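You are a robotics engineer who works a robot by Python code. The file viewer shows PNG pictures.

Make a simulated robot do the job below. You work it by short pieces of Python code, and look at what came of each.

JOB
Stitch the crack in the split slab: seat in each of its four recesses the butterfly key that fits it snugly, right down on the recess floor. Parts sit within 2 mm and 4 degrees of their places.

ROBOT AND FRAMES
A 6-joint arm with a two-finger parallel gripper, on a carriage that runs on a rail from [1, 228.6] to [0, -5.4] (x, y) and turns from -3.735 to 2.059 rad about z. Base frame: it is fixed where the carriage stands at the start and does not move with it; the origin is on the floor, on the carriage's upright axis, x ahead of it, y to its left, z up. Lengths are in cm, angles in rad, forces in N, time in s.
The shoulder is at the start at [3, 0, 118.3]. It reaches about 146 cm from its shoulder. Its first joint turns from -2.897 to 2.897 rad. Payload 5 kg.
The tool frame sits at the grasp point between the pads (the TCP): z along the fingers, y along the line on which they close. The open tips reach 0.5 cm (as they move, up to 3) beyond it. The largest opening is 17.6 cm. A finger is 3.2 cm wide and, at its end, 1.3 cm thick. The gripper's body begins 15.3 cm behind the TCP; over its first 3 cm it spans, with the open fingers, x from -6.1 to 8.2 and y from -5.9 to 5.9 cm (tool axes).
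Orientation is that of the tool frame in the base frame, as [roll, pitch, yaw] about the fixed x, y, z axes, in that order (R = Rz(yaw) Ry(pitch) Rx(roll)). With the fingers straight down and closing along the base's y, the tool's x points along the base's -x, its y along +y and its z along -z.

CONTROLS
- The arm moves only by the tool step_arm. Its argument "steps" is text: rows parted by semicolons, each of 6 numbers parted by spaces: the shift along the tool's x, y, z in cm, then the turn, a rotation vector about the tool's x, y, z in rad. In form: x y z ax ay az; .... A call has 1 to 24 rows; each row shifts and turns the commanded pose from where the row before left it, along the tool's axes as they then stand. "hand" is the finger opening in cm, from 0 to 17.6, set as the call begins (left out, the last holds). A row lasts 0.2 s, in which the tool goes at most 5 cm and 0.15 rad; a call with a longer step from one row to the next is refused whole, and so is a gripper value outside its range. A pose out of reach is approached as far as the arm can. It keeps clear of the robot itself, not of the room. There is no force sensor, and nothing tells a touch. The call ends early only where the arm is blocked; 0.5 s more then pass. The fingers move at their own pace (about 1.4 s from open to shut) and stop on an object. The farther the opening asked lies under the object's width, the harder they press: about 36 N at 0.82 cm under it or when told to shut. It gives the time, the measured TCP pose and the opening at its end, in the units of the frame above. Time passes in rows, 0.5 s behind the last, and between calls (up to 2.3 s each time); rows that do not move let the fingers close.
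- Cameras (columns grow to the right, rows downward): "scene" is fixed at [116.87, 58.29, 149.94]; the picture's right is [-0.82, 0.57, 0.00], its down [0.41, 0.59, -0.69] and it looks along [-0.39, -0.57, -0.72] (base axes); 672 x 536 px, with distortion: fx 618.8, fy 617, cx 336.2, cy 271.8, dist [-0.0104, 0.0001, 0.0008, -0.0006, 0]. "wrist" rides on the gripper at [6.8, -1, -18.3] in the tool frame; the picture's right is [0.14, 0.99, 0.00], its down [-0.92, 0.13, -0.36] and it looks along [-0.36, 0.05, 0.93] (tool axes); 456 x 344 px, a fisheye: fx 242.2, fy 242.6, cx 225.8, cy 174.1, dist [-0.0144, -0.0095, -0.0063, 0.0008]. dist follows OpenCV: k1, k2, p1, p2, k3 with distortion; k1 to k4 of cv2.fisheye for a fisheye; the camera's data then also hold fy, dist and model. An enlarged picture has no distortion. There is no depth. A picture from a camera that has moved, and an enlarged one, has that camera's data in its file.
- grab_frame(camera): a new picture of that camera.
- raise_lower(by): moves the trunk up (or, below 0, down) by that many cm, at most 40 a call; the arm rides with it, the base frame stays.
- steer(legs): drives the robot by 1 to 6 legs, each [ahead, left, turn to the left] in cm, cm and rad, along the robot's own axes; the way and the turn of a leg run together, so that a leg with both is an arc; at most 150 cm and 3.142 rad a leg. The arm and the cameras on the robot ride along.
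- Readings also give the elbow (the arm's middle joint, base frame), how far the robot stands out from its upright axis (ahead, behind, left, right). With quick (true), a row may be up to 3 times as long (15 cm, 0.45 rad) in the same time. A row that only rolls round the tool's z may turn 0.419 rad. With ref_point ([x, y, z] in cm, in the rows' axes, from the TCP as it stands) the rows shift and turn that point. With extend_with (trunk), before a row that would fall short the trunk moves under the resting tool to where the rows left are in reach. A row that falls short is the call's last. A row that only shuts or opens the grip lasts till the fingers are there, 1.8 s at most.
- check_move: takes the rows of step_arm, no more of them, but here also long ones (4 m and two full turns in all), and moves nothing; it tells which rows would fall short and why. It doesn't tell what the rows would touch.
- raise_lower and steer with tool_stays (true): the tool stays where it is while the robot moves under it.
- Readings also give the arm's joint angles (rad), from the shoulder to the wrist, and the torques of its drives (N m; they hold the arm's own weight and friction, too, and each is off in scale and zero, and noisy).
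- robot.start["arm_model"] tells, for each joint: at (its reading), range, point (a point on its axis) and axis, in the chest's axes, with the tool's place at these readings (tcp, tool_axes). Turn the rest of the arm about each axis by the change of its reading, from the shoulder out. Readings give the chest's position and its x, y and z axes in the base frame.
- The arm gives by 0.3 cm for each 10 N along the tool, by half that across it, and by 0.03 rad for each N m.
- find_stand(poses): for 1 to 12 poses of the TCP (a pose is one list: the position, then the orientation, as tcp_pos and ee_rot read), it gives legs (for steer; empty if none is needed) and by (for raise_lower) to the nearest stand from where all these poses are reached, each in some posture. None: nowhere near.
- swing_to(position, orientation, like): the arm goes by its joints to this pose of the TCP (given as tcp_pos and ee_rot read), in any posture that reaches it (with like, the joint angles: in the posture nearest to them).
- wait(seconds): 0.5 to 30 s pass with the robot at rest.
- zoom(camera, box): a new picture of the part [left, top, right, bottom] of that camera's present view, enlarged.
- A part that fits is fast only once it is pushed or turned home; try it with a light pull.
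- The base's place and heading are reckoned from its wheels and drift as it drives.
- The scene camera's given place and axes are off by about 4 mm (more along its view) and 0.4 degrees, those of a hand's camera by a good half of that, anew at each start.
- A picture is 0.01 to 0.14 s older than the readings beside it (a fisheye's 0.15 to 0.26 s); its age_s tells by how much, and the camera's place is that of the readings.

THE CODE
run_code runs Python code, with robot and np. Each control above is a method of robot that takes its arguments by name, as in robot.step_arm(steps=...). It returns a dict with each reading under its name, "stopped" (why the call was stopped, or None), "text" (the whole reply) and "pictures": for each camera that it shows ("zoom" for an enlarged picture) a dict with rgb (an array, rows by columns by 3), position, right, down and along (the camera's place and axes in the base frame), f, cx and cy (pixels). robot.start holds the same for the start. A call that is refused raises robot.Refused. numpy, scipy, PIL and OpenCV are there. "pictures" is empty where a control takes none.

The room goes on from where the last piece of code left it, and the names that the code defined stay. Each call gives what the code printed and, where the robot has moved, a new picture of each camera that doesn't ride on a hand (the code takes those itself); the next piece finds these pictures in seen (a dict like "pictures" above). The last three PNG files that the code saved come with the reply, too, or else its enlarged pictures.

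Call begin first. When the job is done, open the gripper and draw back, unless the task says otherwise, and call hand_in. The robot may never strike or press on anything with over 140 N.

Request:
begin()

```text
The code runs in /workdir/runs/start0.
time_s: 0.0
tcp_pos: [59.79, 21.49, 111.81]
ee_rot: [3.142, -0.001, 3.141]
finger_gap: 17.6
joint angles: [-0.361, 0.351, 0.0, 2.075, 0.0, 0.714, 0.361]
joint torques: [1.93, -43.45, -3.72, -13.96, -0.36, 0.27, 0.09]
elbow: [27.8, 9.16, 177.83]
trunk travel left (down, up): [-15.0, 20.0]
robot x, y, heading: [0.25, -0.1, 0.003]
stands out: [66.8, 24.7, 251.7, 28.4]
chest position: [0.03, 0.04, 118.32]
chest axes: [[1.0, 0.0, 0.0], [0.0, 1.0, 0.0], [0.0, 0.0, 1.0]]
at 0 s; pictures: scene
```

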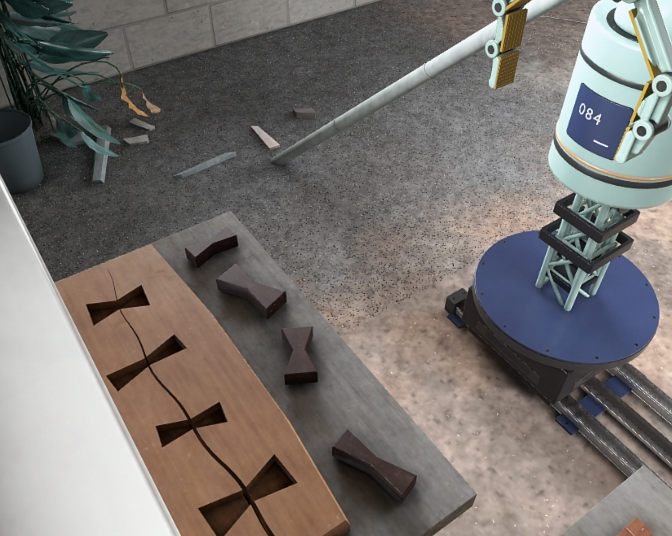

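```python
import pprint
s=robot.start
for k,v in s.items():
    if k!='pictures': print(k, v)
for c,p in s['pictures'].items():
    print(c,{k:v for k,v in p.items() if k!='rgb'})
w=robot.grab_frame(camera='wrist')
print(w['text'])
for c,p in w['pictures'].items():
    print(c,{k:v for k,v in p.items() if k!='rgb'})
from PIL import Image
Image.fromarray(w['pictures']['wrist']['rgb']).resize((912,688),Image.LANCZOS).save('w.png')
z=robot.zoom(camera='scene',box=[40,200,380,536])
print(z['text'])
print({k:v for k,v in z['pictures']['zoom'].items() if k!='rgb'}, z['pictures']['zoom']['rgb'].shape)
Image.fromarray(z['pictures']['zoom']['rgb']).save('z.png')
```

```text
stopped None
text time_s: 0.0
tcp_pos: [59.79, 21.49, 111.81]
ee_rot: [3.142, -0.001, 3.141]
finger_gap: 17.6
joint angles: [-0.361, 0.351, 0.0, 2.075, 0.0, 0.714, 0.361]
joint torques: [1.93, -43.45, -3.72, -13.96, -0.36, 0.27, 0.09]
elbow: [27.8, 9.16, 177.83]
trunk travel left (down, up): [-15.0, 20.0]
robot x, y, heading: [0.25, -0.1, 0.003]
stands out: [66.8, 24.7, 251.7, 28.4]
chest position: [0.03, 0.04, 118.32]
chest axes: [[1.0, 0.0, 0.0], [0.0, 1.0, 0.0], [0.0, 0.0, 1.0]]
time_s 0.0
tcp_pos [59.79, 21.49, 111.81]
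ee_rot [3.142, -0.001, 3.141]
finger_gap 17.6
joint angles [-0.361, 0.351, 0.0, 2.075, 0.0, 0.714, 0.361]
joint torques [1.93, -43.45, -3.72, -13.96, -0.36, 0.27, 0.09]
elbow [27.8, 9.16, 177.83]
trunk travel left (down, up) [-15.0, 20.0]
robot x, y, heading [0.25, -0.1, 0.003]
stands out [66.8, 24.7, 251.7, 28.4]
chest position [0.03, 0.04, 118.32]
chest axes [[1.0, 0.0, 0.0], [0.0, 1.0, 0.0], [0.0, 0.0, 1.0]]
arm_model {'at': [-0.36128, 0.35081, 0.0, 2.07589, 0.00035, 0.71454, 0.36093], 'range': [[-2.86234, 2.86234], [-1.46608, 2.05949], [0.0, 0.0], [0.03491, 2.56563], [-2.86234, 2.86234], [-2.00713, 2.00713], [-3.00197, 3.00197]], 'point': [[3.0, 0.0, -17.8], [3.0, 0.0, 0.0], [9.27, 2.37, 18.3], [27.84, 9.39, 59.46], [40.25, 14.08, 51.04], [59.86, 21.49, 26.88], [59.86, 21.49, 19.88]], 'axis': [[0.0, 0.0, -1.0], [-0.3535, 0.9354, 0.0], [0.0, 0.0, 0.0], [-0.3535, 0.9354, 0.0], [0.6132, 0.2317, -0.7552], [-0.3532, 0.9355, 0.0002], [0.0002, 0.0003, -1.0]], 'slides': [False, False, False, False, False, False, False], 'tcp': [59.87, 21.5, -6.42], 'tool_axes': [[-1.0, -0.0002, -0.0002], [-0.0002, 1.0, 0.0003], [0.0002, 0.0003, -1.0]]}
scene {'position': array([116.87,  58.29, 149.94]), 'right': array([-0.8226,  0.5686,  0.    ]), 'down': array([ 0.4091,  0.592 , -0.6944]), 'along': array([-0.3948, -0.5712, -0.7196]), 'f': 618.8, 'cx': 336.2, 'cy': 271.8, 'fy': 617.0, 'dist': array([-0.0104,  0.0001,  0.0008, -0.0006,  0.    ]), 'model': 'radial', 'age_s': 0.077}
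wrist {'position': array([ 53.13,  20.52, 130.15]), 'right': array([-1.378e-01,  9.905e-01,  8.000e-04]), 'down': array([0.9235, 0.1282, 0.3616]), 'along': array([ 0.3581,  0.0505, -0.9323]), 'f': 242.2, 'cx': 225.8, 'cy': 174.1, 'fy': 242.6, 'dist': array([-0.0144, -0.0095, -0.0063,  0.0008]), 'model': 'fisheye', 'age_s': 0.212}
taken
wrist {'position': array([ 53.13,  20.52, 130.15]), 'right': array([-1.378e-01,  9.905e-01,  8.000e-04]), 'down': array([0.9235, 0.1282, 0.3616]), 'along': array([ 0.3581,  0.0505, -0.9323]), 'f': 242.2, 'cx': 225.8, 'cy': 174.1, 'fy': 242.6, 'dist': array([-0.0144, -0.0095, -0.0063,  0.0008]), 'model': 'fisheye', 'age_s': 0.212}
1.59 times; it has an f, cx and cy of its own
{'position': array([116.87,  58.29, 149.94]), 'right': array([-0.8226,  0.5686,  0.    ]), 'down': array([ 0.4091,  0.592 , -0.6944]), 'along': array([-0.3948, -0.5712, -0.7196]), 'f': 984.8, 'cx': 537.3, 'cy': 114.9, 'age_s': 0.077} (538, 672, 3)
at 0 s; pictures: w.png, z.png
```

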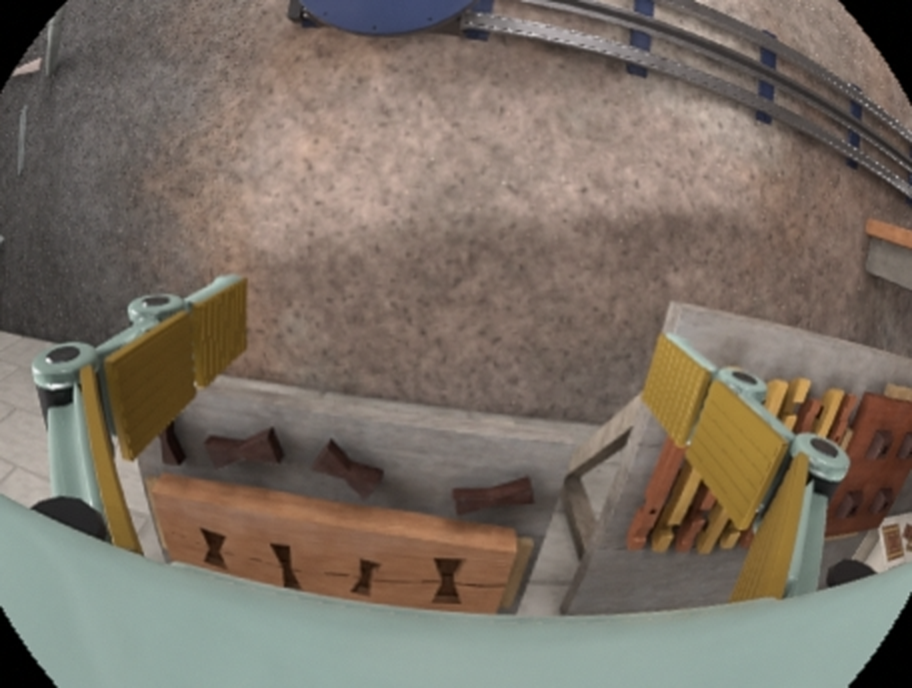

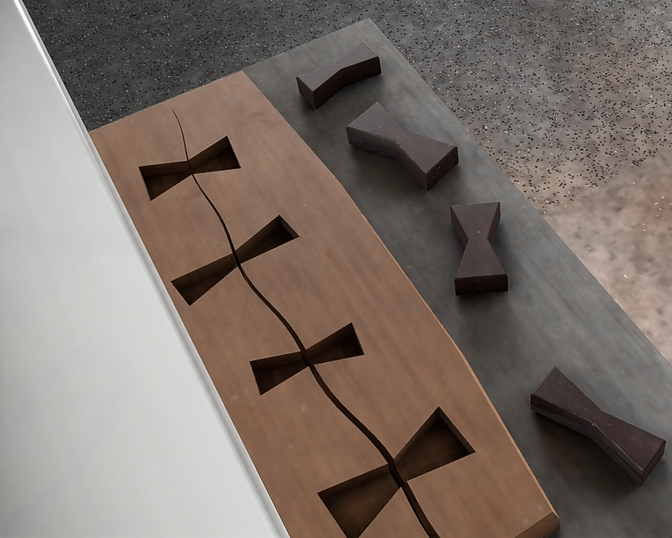

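```python
import cv2, numpy as np
from scipy.spatial.transform import Rotation as Rot
from scipy.optimize import least_squares
np.set_printoptions(precision=3,suppress=True,linewidth=160)
def camR(p): return np.stack([p['right'],p['down'],p['along']],1).astype(float)
def ray(p,uv):
    uv=np.atleast_2d(np.array(uv,float))
    fy=p.get('fy',p['f'])
    K=np.array([[p['f'],0,p['cx']],[0,fy,p['cy']],[0,0,1.]])
    m=p.get('model')
    if m=='fisheye':
        n=cv2.fisheye.undistortPoints(uv.reshape(-1,1,2),K,np.array(p['dist'],float)).reshape(-1,2)
    elif m=='radial':
        n=cv2.undistortPoints(uv.reshape(-1,1,2),K,np.array(p['dist'],float)).reshape(-1,2)
    else:
        n=(uv-[p['cx'],p['cy']])/[p['f'],fy]
    d=np.c_[n,np.ones(len(n))]@camR(p).T
    return d/np.linalg.norm(d,axis=1)[:,None]
def proj(p,X):
    X=np.atleast_2d(np.array(X,float))
    c=(X-p['position'])@np.linalg.inv(camR(p)).T
    fy=p.get('fy',p['f']); m=p.get('model')
    n=c[:,:2]/c[:,2:3]
    if m=='fisheye':
        r=np.hypot(c[:,0],c[:,1]); th=np.arctan2(r,c[:,2]); k=p['dist']
        td=th*(1+k[0]*th**2+k[1]*th**4+k[2]*th**6+k[3]*th**8)
        n=c[:,:2]*(td/np.maximum(r,1e-9))[:,None]
    elif m=='radial':
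        k1,k2,p1,p2,k3=p['dist']; x,y=n.T; r2=x*x+y*y; s=1+k1*r2+k2*r2**2+k3*r2**3
        n=np.c_[x*s+2*p1*x*y+p2*(r2+2*x*x), y*s+p1*(r2+2*y*y)+2*p2*x*y]
    return n*[p['f'],fy]+[p['cx'],p['cy']]
def onz(p,uv,z):
    d=ray(p,uv); t=(z-p['position'][2])/d[:,2]
    return p['position']+d*t[:,None]
def tri(obs):
    A=np.zeros((3,3));b=np.zeros(3);L=[]
    for p,uv in obs:
        d=ray(p,uv)[0];M=np.eye(3)-np.outer(d,d);A+=M;b+=M@p['position'];L.append((M,p['position']))
    X=np.linalg.solve(A,b)
    return X,[round(float(np.linalg.norm(M@(X-o))),2) for M,o in L]
W0=w['pictures']['wrist'];Z0=z['pictures']['zoom'];S0=s['pictures']['scene']
print('rec1',tri([(Z0,(190,168)),(W0,(213/2,547/2))]))
print('rec3',tri([(Z0,(306,359)),(W0,(365/2,577/2))]))
print('rec4',tri([(Z0,(397,473)),(W0,(448/2,580/2))]))
print('key4',tri([(Z0,(598,415)),(W0,(493/2,496/2))]))
print('key3',tri([(Z0,(479,238)),(W0,(348/2,468/2))]))
print('key2',tri([(Z0,(403,139)),(W0,(244/2,449/2))]))
print('slab corner',tri([(Z0,(244,71)),(W0,(153/2,478/2))]))
print('bench corner',tri([(S0,(476,494)),(W0,(598/2,427/2))]))
z=robot.zoom(camera='wrist',box=[60,170,300,320])
Image.fromarray(z['pictures']['zoom']['rgb']).save('z.png')
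```

```text
rec1 (array([109.439,  -8.787,  81.605]), [0.22, 0.22])
rec3 (array([109.229,  15.53 ,  81.746]), [0.08, 0.08])
rec4 (array([107.818,  27.62 ,  81.679]), [0.01, 0.01])
key4 (array([92.591, 31.493, 79.578]), [0.09, 0.09])
key3 (array([91.041, 12.092, 79.441]), [0.19, 0.19])
key2 (array([90.777, -2.329, 79.449]), [0.06, 0.06])
slab corner (array([ 99.799, -19.162,  80.005]), [0.3, 0.3])
bench corner (array([83.037, 42.521, 76.722]), [1.88, 1.88])
at 0 s; pictures: z.png
```

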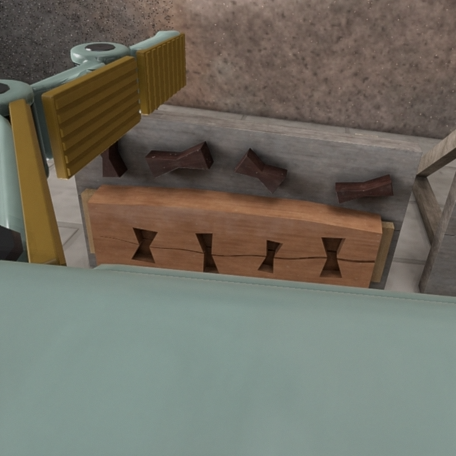

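```python
print(ray(S0,[(0,180),(180,536)]))
last={'r':s}
def pose(r=None):
    r=r or last['r']
    return np.array(r['tcp_pos'],float),Rot.from_euler('xyz',r['ee_rot'])
def Rdown(yaw=0,tilt=0):
    # yaw about base z from the start orientation; tilt about the tool y
    return Rot.from_euler('z',yaw)*Rot.from_matrix(np.diag([-1.,1,-1]))*Rot.from_euler('y',tilt)
def rows_to(p0,R0,p1,R1,step=4.0,astep=0.12,nmin=1):
    dv=(R0.inv()*R1).as_rotvec()
    n=int(max(nmin,np.ceil(np.linalg.norm(p1-p0)/step),np.ceil(np.linalg.norm(dv)/astep)))
    rows=[];R=R0
    for i in range(n):
        rows.append(np.r_[R.inv().apply((p1-p0)/n),dv/n]);R=R*Rot.from_rotvec(dv/n)
    return rows
def fmt(rows): return '; '.join(' '.join('%.5f'%x for x in r) for r in rows)
def show(r):
    print('t',r['time_s'],'tcp',r['tcp_pos'],'rot',r['ee_rot'],'gap',r['finger_gap'],'stopped',r['stopped'])
def step(rows,hand=None,quiet=False):
    for i in range(0,len(rows),24):
        kw={} if hand is None else {'hand':hand}
        r=robot.step_arm(steps=fmt(rows[i:i+24]),**kw);last['r']=r
        if r['stopped']: print('STOPPED',r['text']);break
    if not quiet: show(r)
    return r
def goto(p,R=None,hand=None,stepl=4.0,astep=0.12,quiet=False):
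    p0,R0=pose()
    return step(rows_to(p0,R0,np.array(p,float),R0 if R is None else R,stepl,astep),hand,quiet)
def grab(cam='wrist'): return robot.grab_frame(camera=cam)['pictures'][cam]
def zoom(cam,box): return robot.zoom(camera=cam,box=[int(round(b)) for b in box])['pictures']['zoom']
def save(p,name,k=1):
    im=Image.fromarray(p['rgb'] if isinstance(p,dict) else p)
    if k!=1: im=im.resize((int(im.width*k),int(im.height*k)),Image.LANCZOS)
    im.save(name)
r=goto([70,15,112],Rdown(0,-0.5))
print(r['text'])
print(r['pictures'].keys())
W1=grab();save(W1,'w.png',2);print(W1['along'])
```

```text
[[-0.007 -0.844 -0.536]
 [-0.01  -0.413 -0.911]]
t 2.0 tcp [70.12, 15.02, 112.06] rot [3.138, 0.501, 3.139] gap 17.6 stopped None
time_s: 2.0
tcp_pos: [70.12, 15.02, 112.06]
ee_rot: [3.138, 0.501, 3.139]
finger_gap: 17.6
joint angles: [-0.284, 0.314, 0.0, 2.265, -1.047, 0.154, 1.293]
joint torques: [1.35, -39.78, -4.58, -12.59, -0.24, -0.08, -0.25]
elbow: [26.4, 6.72, 178.8]
joints allow a turn about the tool's z of: [1.745, -4.363]
trunk travel left (down, up): [-15.0, 20.0]
robot x, y, heading: [0.25, -0.1, 0.003]
stands out: [71.8, 24.7, 251.7, 28.4]
chest position: [0.04, 0.04, 118.32]
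chest axes: [[1.0, 0.0, -0.0001], [0.0, 1.0, 0.0], [0.0001, 0.0, 1.0]]
dict_keys([])
[ 0.761  0.052 -0.646]
at 2 s; pictures: scene, w.png
```

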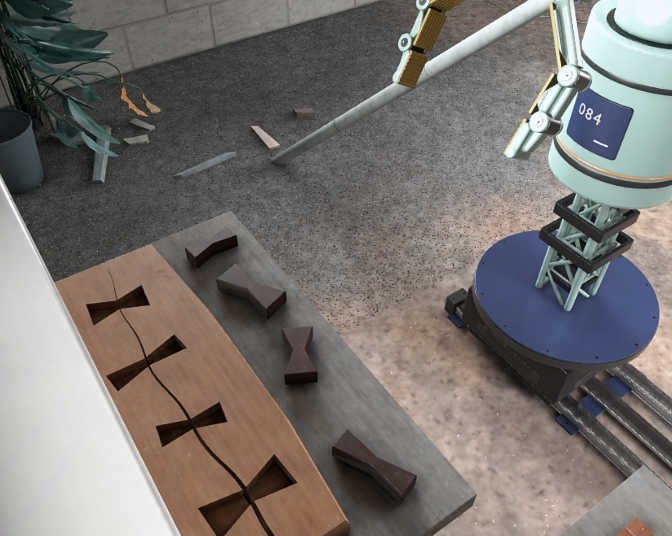

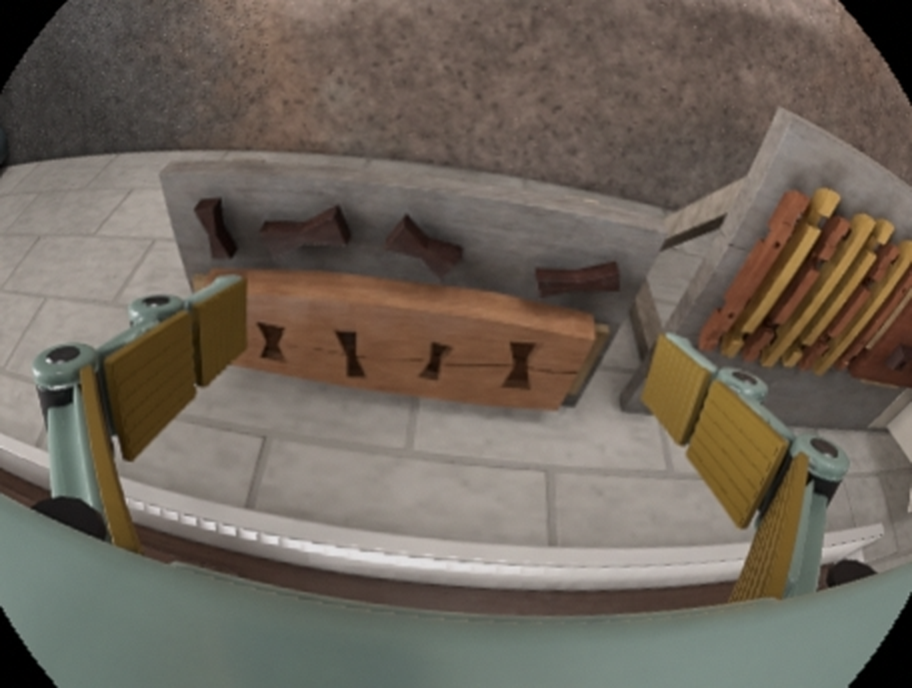

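```python
r=goto([80,15,118],Rdown(0,-0.95))
print(r['text'])
W2=grab();save(W2,'w.png',2);print(W2['position'],W2['along'])
```

```text
t 4.1 tcp [80.06, 15.02, 118.16] rot [-3.137, 0.947, -3.132] gap 17.6 stopped None
time_s: 4.1
tcp_pos: [80.06, 15.02, 118.16]
ee_rot: [-3.137, 0.947, -3.132]
finger_gap: 17.6
joint angles: [-0.291, 0.358, 0.0, 2.316, -2.653, 0.51, 2.875]
joint torques: [1.75, -42.88, -5.63, -13.33, -0.73, 2.72, -0.15]
elbow: [28.62, 7.7, 177.62]
joints allow a turn about the tool's z of: [0.0, -5.76]
trunk travel left (down, up): [-15.0, 20.0]
robot x, y, heading: [0.25, -0.1, 0.003]
stands out: [81.4, 24.7, 251.7, 28.4]
chest position: [0.05, 0.04, 118.32]
chest axes: [[1.0, 0.0, -0.0002], [0.0, 1.0, 0.0], [0.0002, 0.0, 1.0]]
[ 61.33  13.96 123.44] [ 0.966  0.056 -0.252]
at 4 s; pictures: scene, w.png
```

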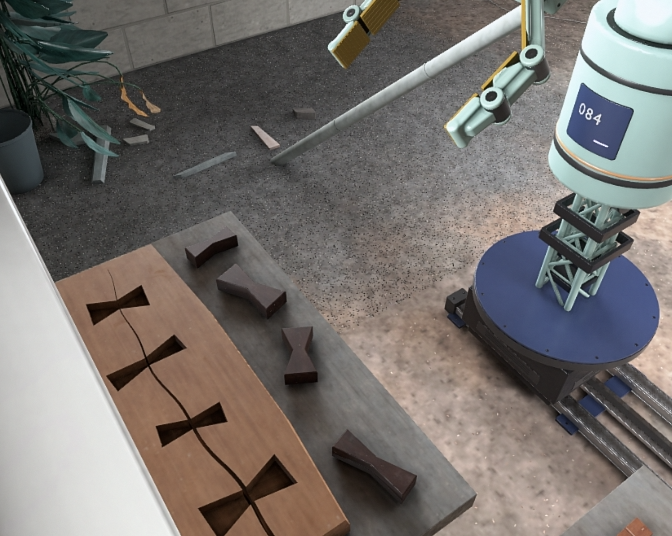

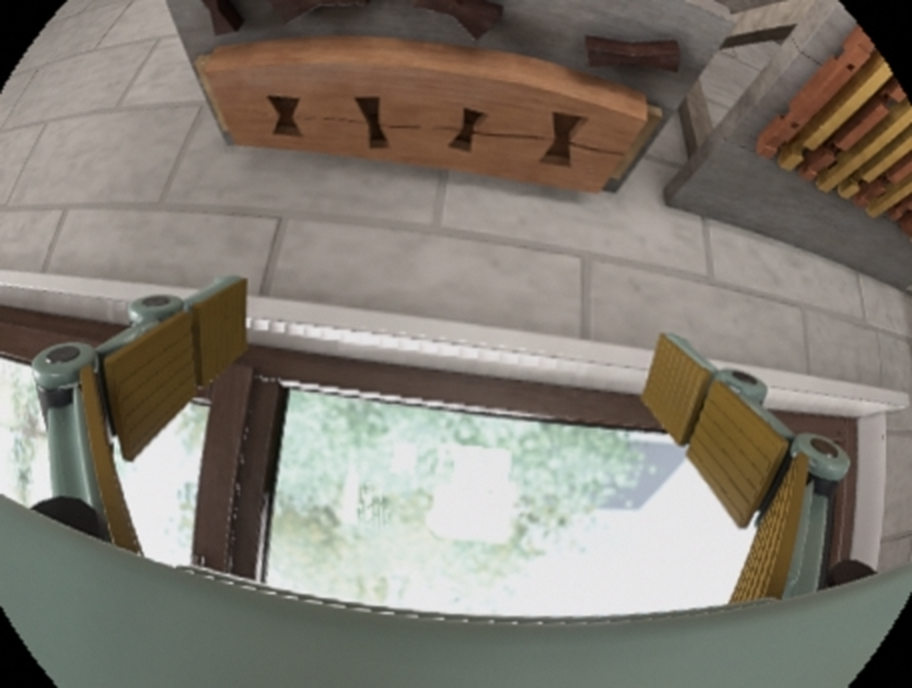

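```python
def onx(p,uv,x):
    d=ray(p,uv); t=(x-p['position'][0])/d[:,0]
    return p['position']+d*t[:,None]
for x in (116.4,120,124):
    print(x,onx(W2,[(225,159),(225,171),(225,181)],x).ravel(),onx(W1,[(225,266),(225,276),(225,287)],x).ravel())
print('wall joint',tri([(W2,(585/2,256/2)),(W1,(549/2,472/2))]),tri([(W2,(281/2,219/2)),(W1,(266/2,436/2))]))
print('slab back',onz(W2,[(230/2,143/2),(603/2,190/2)],81.6))
r=goto([70,15,112],Rdown(0,-0.5))
r=goto([70,15,110],Rdown(0,0))
print(r['joint angles'])
r=goto([88,10,100],Rdown(0,0))
print(r['text'])
W3=grab();save(W3,'w.png',2)
```

```text
116.4 [116.4    16.508 105.4   116.4    16.85  108.347 116.4    17.128 110.744] [116.4    19.987 104.296 116.4    20.175 107.081 116.4    20.376 110.077]
120 [120.     16.674 104.22  120.     17.039 107.36  120.     17.335 109.914] [120.     20.341 103.082 120.     20.539 106.031 120.     20.752 109.204]
124 [124.     16.859 102.91  124.     17.248 106.264 124.     17.565 108.992] [124.     20.733 101.734 124.     20.944 104.865 124.     21.17  108.234]
wall joint (array([129.916,  38.057,  87.043]), [0.08, 0.08]) (array([129.408, -12.097,  87.72 ]), [0.26, 0.26])
slab back [[117.503 -19.829  81.6  ]
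 [118.026  36.779  81.6  ]]
t 6.1 tcp [69.98, 14.98, 111.95] rot [-3.138, 0.504, 3.136] gap 17.6 stopped None
t 8.1 tcp [69.91, 15.1, 109.82] rot [3.135, -0.002, -3.136] gap 17.6 stopped None
[-0.218, 0.464, 0.0, 1.923, 0.009, 0.756, 0.206]
t 10.4 tcp [88.12, 9.95, 100.28] rot [-3.134, 0.0, 3.134] gap 17.6 stopped None
time_s: 10.4
tcp_pos: [88.12, 9.95, 100.28]
ee_rot: [-3.134, 0.0, 3.134]
finger_gap: 17.6
joint angles: [-0.119, 0.761, 0.0, 1.557, -0.009, 0.822, 0.129]
joint torques: [2.65, -63.83, -2.37, -13.67, -0.59, 0.05, 0.19]
elbow: [50.66, 5.76, 162.16]
joints allow a turn about the tool's z of: [2.793, -3.142]
trunk travel left (down, up): [-15.0, 20.0]
robot x, y, heading: [0.25, -0.1, 0.003]
stands out: [94.2, 24.7, 251.7, 28.4]
chest position: [0.02, 0.04, 118.32]
chest axes: [[1.0, 0.0, 0.0001], [0.0, 1.0, 0.0], [-0.0001, 0.0, 1.0]]
at 10 s; pictures: scene, w.png
```

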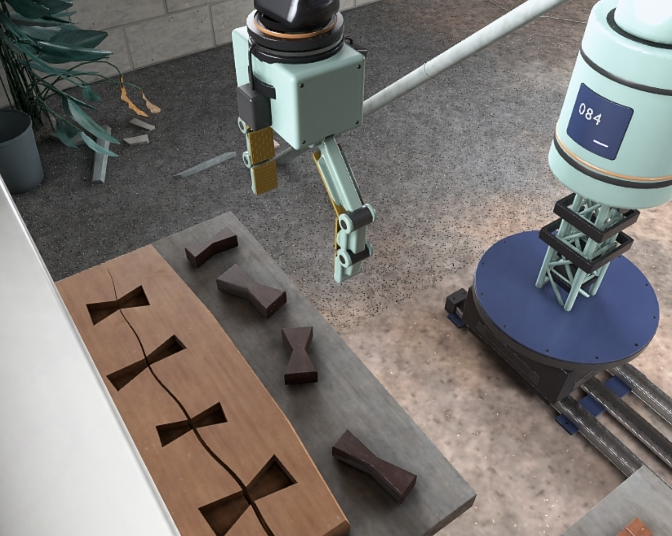

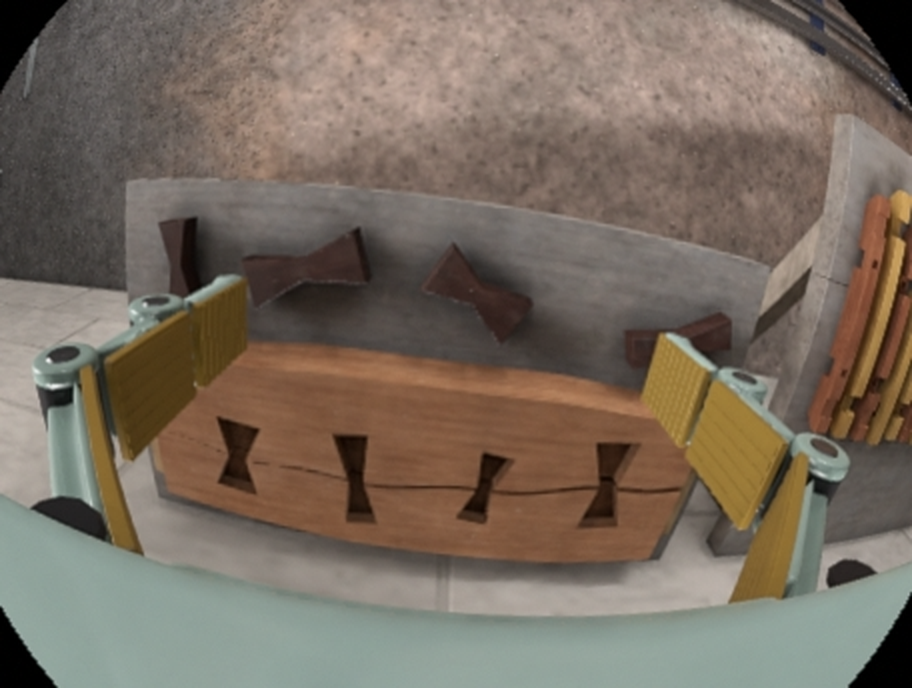

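```python
cent={'r1':(118,305),'r2':(147,362),'r3':(192,424),'r4':(248,495),'k1':(212,248),'k2':(251,290),'k3':(299,355),'k4':(374,465)}
SZ={}
for k,(u,v) in cent.items():
    v=min(v,536-46)
    SZ[k]=zoom('scene',[u-56,v-45,u+56,v+45])
    print(k,SZ[k]['rgb'].shape,SZ[k]['f'])
def mosaic(L,cols=2,gamma=1):
    ims=[p['rgb'] if isinstance(p,dict) else p for p in L]
    h=max(i.shape[0] for i in ims);w=max(i.shape[1] for i in ims)
    rows=(len(ims)+cols-1)//cols
    M=np.zeros((h*rows,w*cols,3),np.uint8)
    for n,i in enumerate(ims):
        M[(n//cols)*h:(n//cols)*h+i.shape[0],(n%cols)*w:(n%cols)*w+i.shape[1]]=i
    if gamma!=1: M=(255*(M/255.)**gamma).astype(np.uint8)
    return M
save(mosaic([SZ['r%d'%i] for i in (1,2,3,4)],gamma=0.7),'a.png')
save(mosaic([SZ['k%d'%i] for i in (1,2,3,4)],gamma=0.7),'b.png')
```

```text
r1 (538, 672, 3) 3680.2
r2 (538, 672, 3) 3680.2
r3 (538, 672, 3) 3676.8
r4 (538, 672, 3) 3673.5
k1 (538, 672, 3) 3680.2
k2 (538, 672, 3) 3686.8
k3 (538, 672, 3) 3686.8
k4 (538, 672, 3) 3676.8
at 10 s; pictures: a.png, b.png
```

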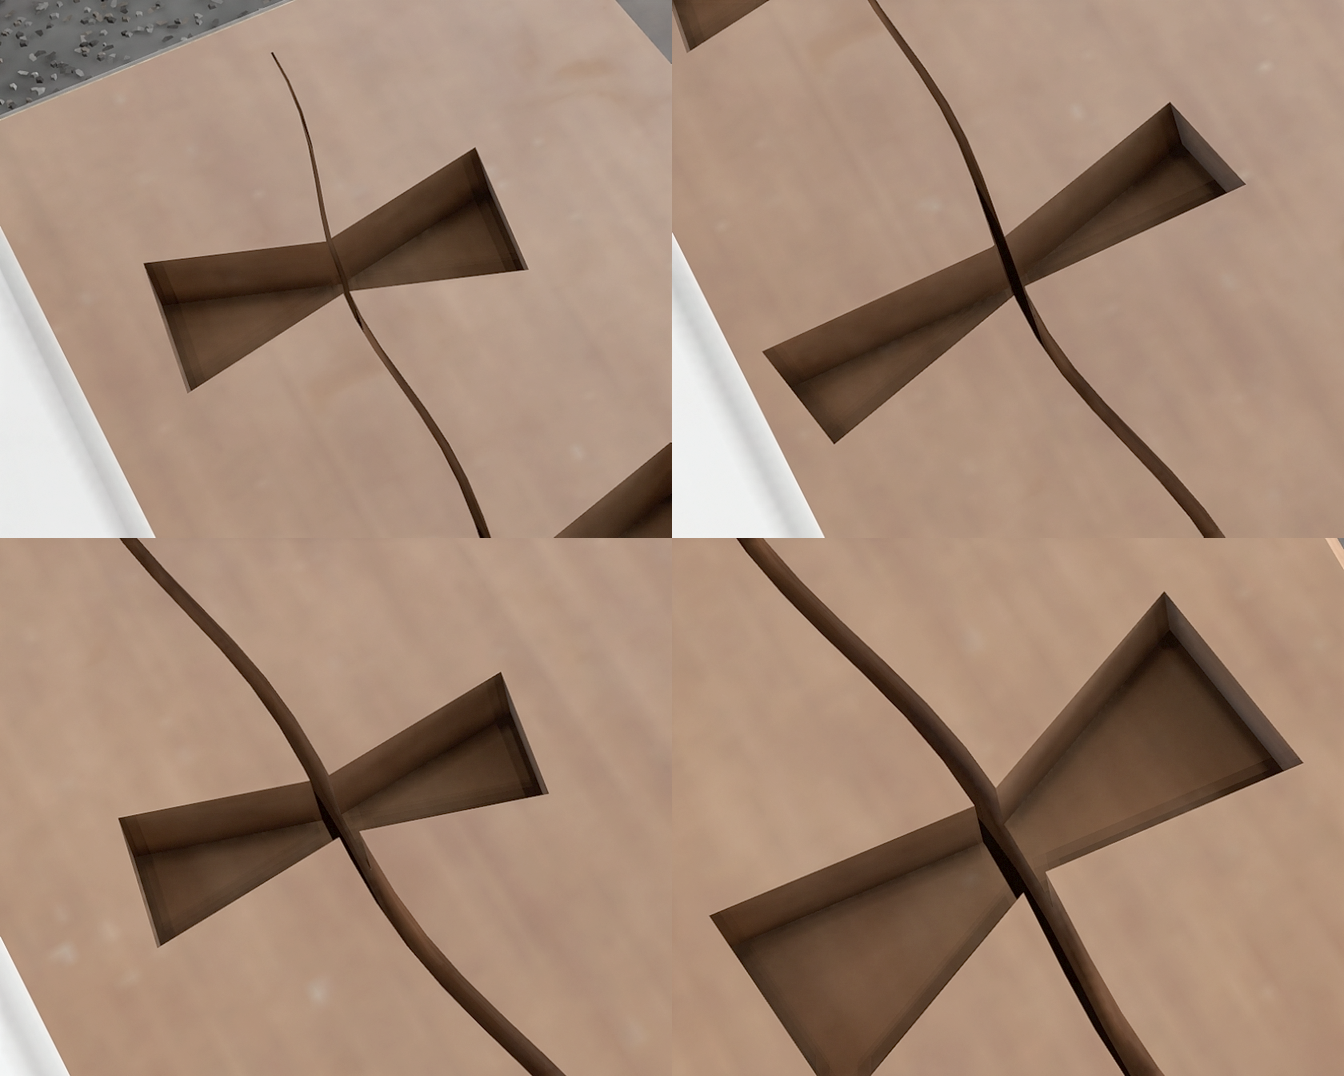

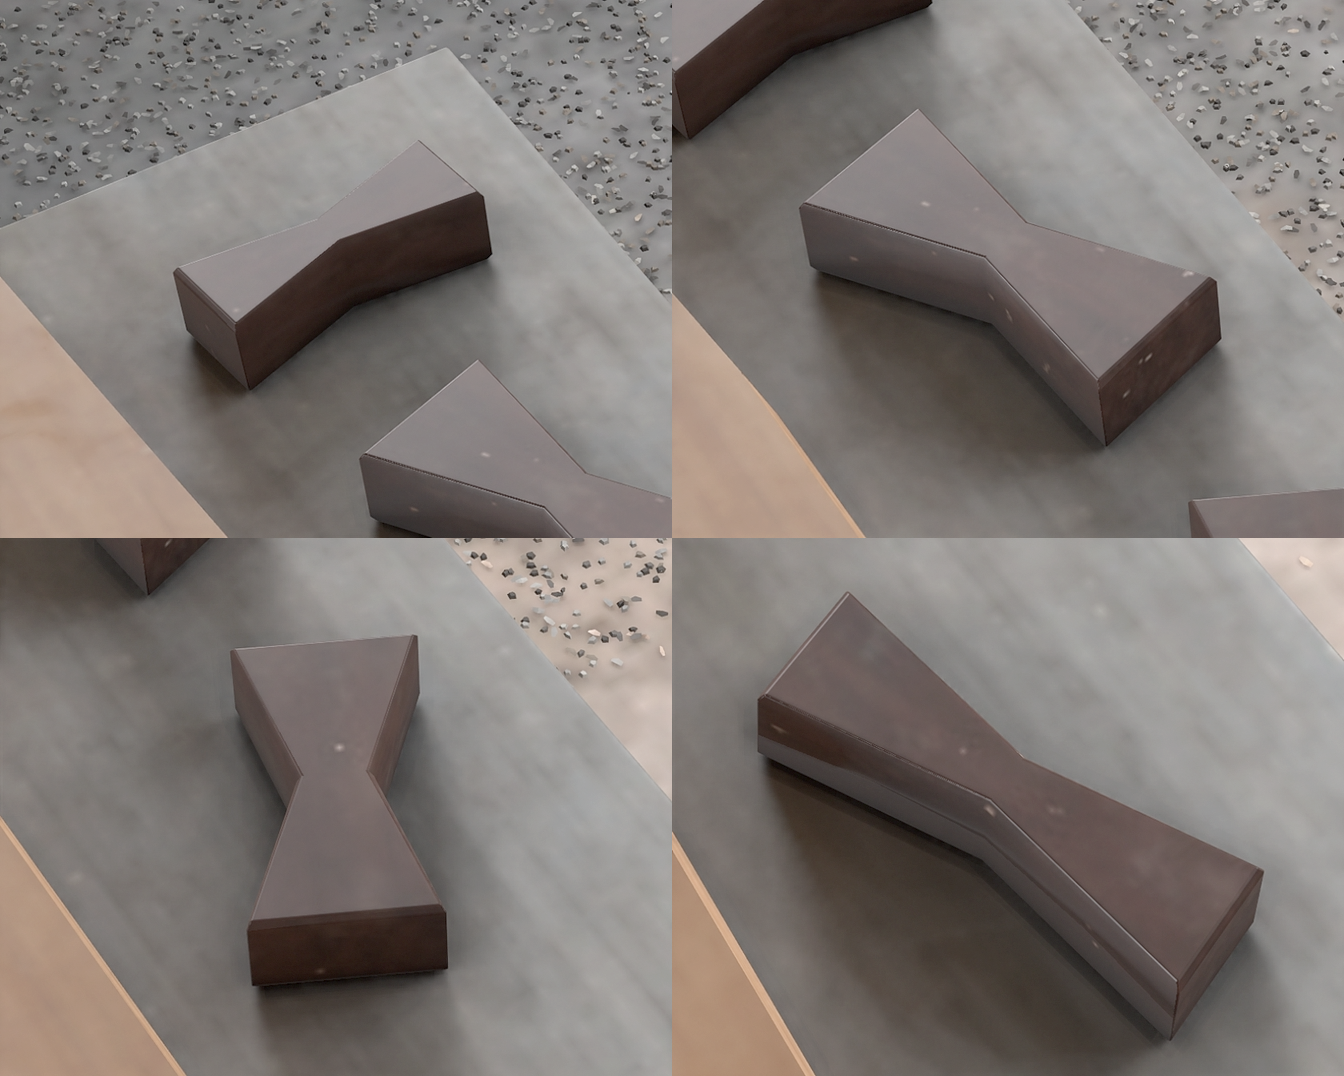

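```python
pts={'r1':[(144,263),(189,392),(528,269),(476,148)],
'r2':[(763-672,351),(834-672,444),(1246-672,184),(1170-672,102)],
'r3':[(118,818-538),(158,947-538),(549,793-538),(501,672-538)],
'r4':[(709-672,915-538),(838-672,1105-538),(1303-672,763-538),(1165-672,591-538)],
'k1':[(174,271),(236,324),(484,195),(420,141)],
'k2':[(800-672,206),(919-672,110),(1217-672,281),(1099-672,384)],
'k3':[(231,651-538),(417,635-538),(446,911-538),(248,929-538)],
'k4':[(758-672,699-538),(849-672,592-538),(1264-672,871-538),(1177-672,986-538)]}
rough={}
for k,p in pts.items():
    P=onz(SZ[k],p,81.65 if k[0]=='r' else 79.4)
    e=np.linalg.norm(P-np.roll(P,-1,0),axis=1)
    ax=(P[2]+P[3]-P[0]-P[1])/2
    a=np.arctan2(ax[1],ax[0]); a=(a+np.pi/2)%np.pi-np.pi/2
    rough[k]=(P.mean(0),a,e)
    print(k,P.mean(0),'ang',round(np.degrees(a),1),'edges',e)
# heights
def height(p,top,bot,ztop):
    T=onz(p,top,ztop)[0]; zs=np.linspace(ztop-6,ztop,601)
    U=proj(p,np.c_[np.full(601,T[0]),np.full(601,T[1]),zs]); i=np.argmin(np.linalg.norm(U-bot,axis=1)); return ztop-zs[i],np.linalg.norm(U[i]-bot)
print(height(SZ['k1'],(236,324),(249,389),79.4),height(SZ['k2'],(1099-672,384),(1105-672,446),79.4),height(SZ['k4'],(1177-672,986-538),(1171-672,1041-538),79.4))
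print(height(SZ['r1'],(144,263),(160,304),81.65),height(SZ['r2'],(1170-672,102),(1180-672,143),81.65),height(SZ['r4'],(1165-672,591-538),(1169-672,632-538),81.65))
```

```text
r1 [109.387  -8.551  81.65 ] ang -6.8 edges [4.623 8.22  4.581 8.259]
r2 [109.896   3.461  81.65 ] ang 7.4 edges [ 3.244 10.471  3.242 10.442]
r3 [109.066  15.499  81.65 ] ang -9.6 edges [3.244 8.27  3.235 8.285]
r4 [107.736  27.505  81.65 ] ang 4.1 edges [ 4.546 10.448  4.653 10.485]
k1 [ 91.314 -15.274  79.4  ] ang 5.9 edges [2.919 8.066 3.093 8.159]
k2 [90.773 -2.785 79.4  ] ang -71.1 edges [ 4.478 10.426  4.45  10.354]
k3 [91.249 11.966 79.4  ] ang 61.6 edges [4.554 8.167 4.546 8.162]
k4 [92.709 31.441 79.4  ] ang -71.5 edges [ 3.159 10.419  3.078 10.356]
(np.float64(2.519999999999996), np.float64(1.9298695930762122)) (np.float64(2.430000000000007), np.float64(1.7305807015283188)) (np.float64(2.5400000000000063), np.float64(3.7369723771667744))
(np.float64(1.519999999999996), np.float64(2.0042881900970158)) (np.float64(1.5400000000000063), np.float64(2.323733632697245)) (np.float64(1.730000000000004), np.float64(2.0888889585131647))
at 10 s; pictures: none, as the robot has not moved
```

```python
import time
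def outline(L,W,w):
    return np.array([[-L/2,-W/2],[0,-w/2],[L/2,-W/2],[L/2,W/2],[0,w/2],[-L/2,W/2]])
def place(o,c,a,z):
    R=np.array([[np.cos(a),-np.sin(a)],[np.sin(a),np.cos(a)]])
    return np.c_[o@R.T+np.array(c[:2]),np.full(len(o),z)]
def zoom_on(Wp,P,margin=1.25,cam='wrist',minsize=76):
    U=proj(Wp,P); c=(U.max(0)+U.min(0))/2; h=max((U.max(0)-U.min(0)).max()*margin,minsize)/2
    H,Wd=Wp['rgb'].shape[:2]
    if c[0]-h<0 or c[1]-h<0 or c[0]+h>Wd or c[1]+h>H: return None
    return zoom(cam,[c[0]-h,c[1]-h,c[0]+h,c[1]+h])
def rough_outline(k):
    c,a,e=rough[k]; return place(outline(max(e),min(e),1.8),c,a,c[2])
views=[]
def take_view(keys=None):
    r=robot.wait(seconds=0.5);last['r']=r
    Wp=grab(); v={'full':Wp,'r':r,'z':{}}
    for k in (keys or rough):
        zz=zoom_on(Wp,rough_outline(k))
        if zz is not None: v['z'][k]=zz
    views.append(v)
    p,R=pose(r)
    print(len(views)-1,'cam in tool',R.inv().apply(Wp['position']-p),Rot.from_matrix(R.as_matrix().T@camR(Wp)).as_rotvec().round(4),list(v['z']))
    return v
t=time.time()
v=take_view()
print(time.time()-t)
print({k:x for k,x in v['z']['r2'].items() if k!='rgb'})
save(mosaic(list(v['z'].values()),cols=4,gamma=0.7),'a.png')
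print('wall joint',tri([(W2,(437/2,225/2)),(W1,(411/2,448/2))]),onx(W3,[(443/2,560/2),(443/2,610/2)],129.5),onx(W2,[(437/2,225/2)],129.5))
print('bench back corner',tri([(W2,(612/2,193/2)),(W3,(660/2,560/2))]))
```

```text
0 cam in tool [  6.924  -0.982 -18.353] [-0.307 -0.265  1.413] ['r1', 'r2', 'r3', 'r4', 'k1', 'k2', 'k3', 'k4']
15.270511388778687
{'position': array([ 81.21,   9.16, 118.63]), 'right': array([-0.132,  0.991, -0.007]), 'down': array([0.923, 0.126, 0.363]), 'along': array([ 0.36 ,  0.042, -0.932]), 'f': 1253.8, 'cx': 507.7, 'cy': -129.1, 'age_s': 0.206}
wall joint (array([150.448,  13.22 ,  74.355]), [0.18, 0.18]) [[129.5    14.128  72.401]
 [129.5    14.302  81.214]] [[129.5    13.26   85.929]]
bench back corner (array([118.631,  38.566,  81.511]), [0.18, 0.18])
at 11 s; pictures: scene, a.png
```

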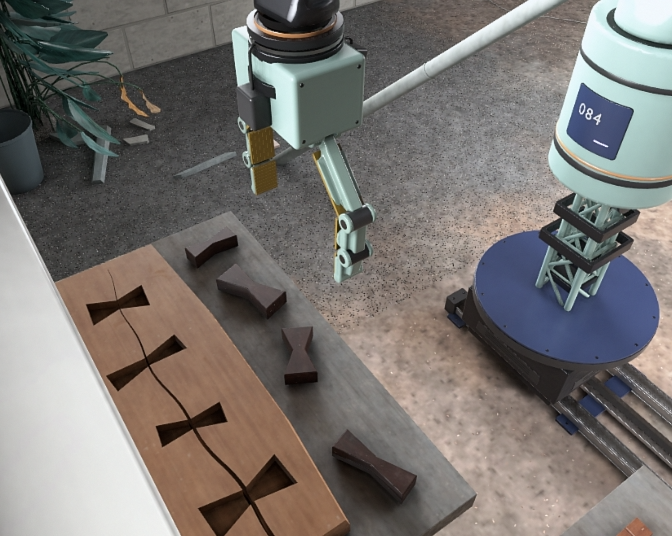

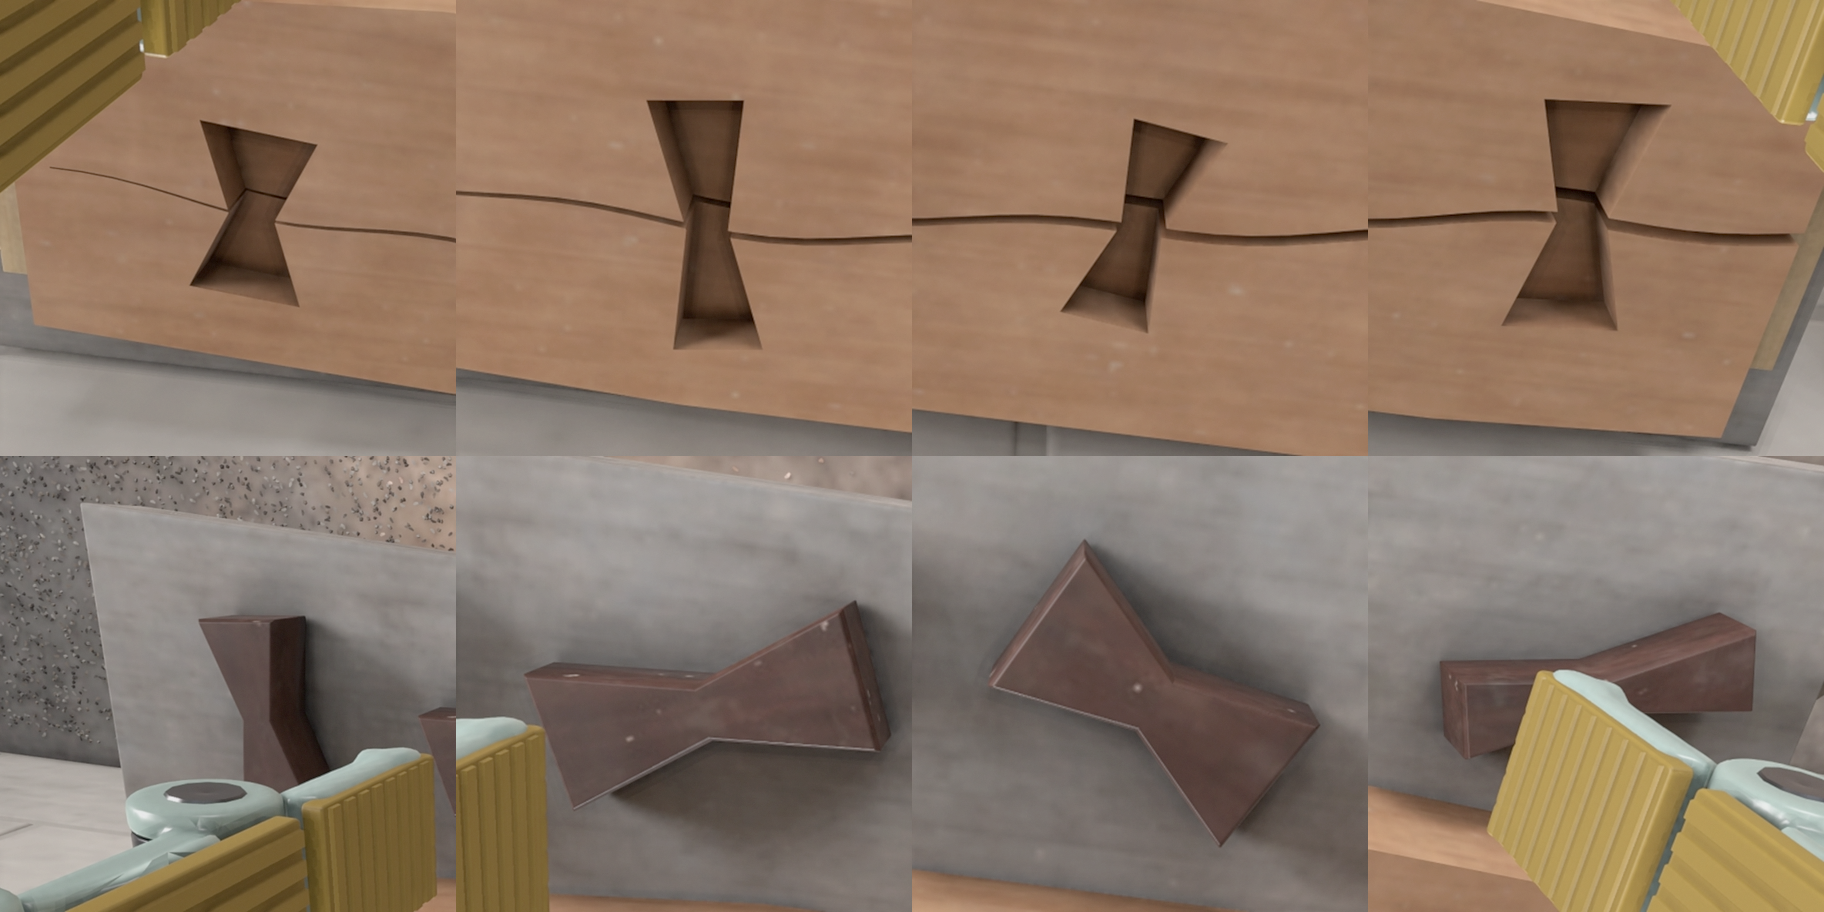

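```python
for p,yaw,tilt,keys in [([100,-3,94],0,0,['r1','r2','r3','k1','k2']),([100,21,94],0,0,['r2','r3','r4','k3','k4']),([97,14,95],1.3,0,['r1','r2','r3','r4','k3','k4'])]:
    goto(p,Rdown(yaw,tilt))
    v=take_view(keys)
save(mosaic([z for v in views[1:] for z in v['z'].values()],cols=4,gamma=0.7),'a.png')
save(mosaic([v['full'] for v in views[1:]],cols=3),'w.png')
```

```text
t 12.5 tcp [99.89, -2.9, 93.9] rot [3.137, -0.007, -3.134] gap 17.6 stopped None
1 cam in tool [  6.653  -0.889 -18.469] [-0.304 -0.267  1.416] ['r1', 'r2', 'r3', 'k1', 'k2']
t 14.8 tcp [100.16, 20.95, 94.22] rot [-3.139, 0.001, -3.137] gap 17.6 stopped None
2 cam in tool [  6.72   -0.814 -18.193] [-0.305 -0.266  1.414] ['r2', 'r3', 'r4', 'k3', 'k4']
t 18.7 tcp [97.0, 14.04, 94.71] rot [-3.14, -0.006, -1.848] gap 17.6 stopped None
3 cam in tool [  6.802  -0.956 -18.298] [-0.305 -0.267  1.414] ['r2', 'r3', 'r4', 'k3', 'k4']
at 19 s; pictures: scene, a.png, w.png
```

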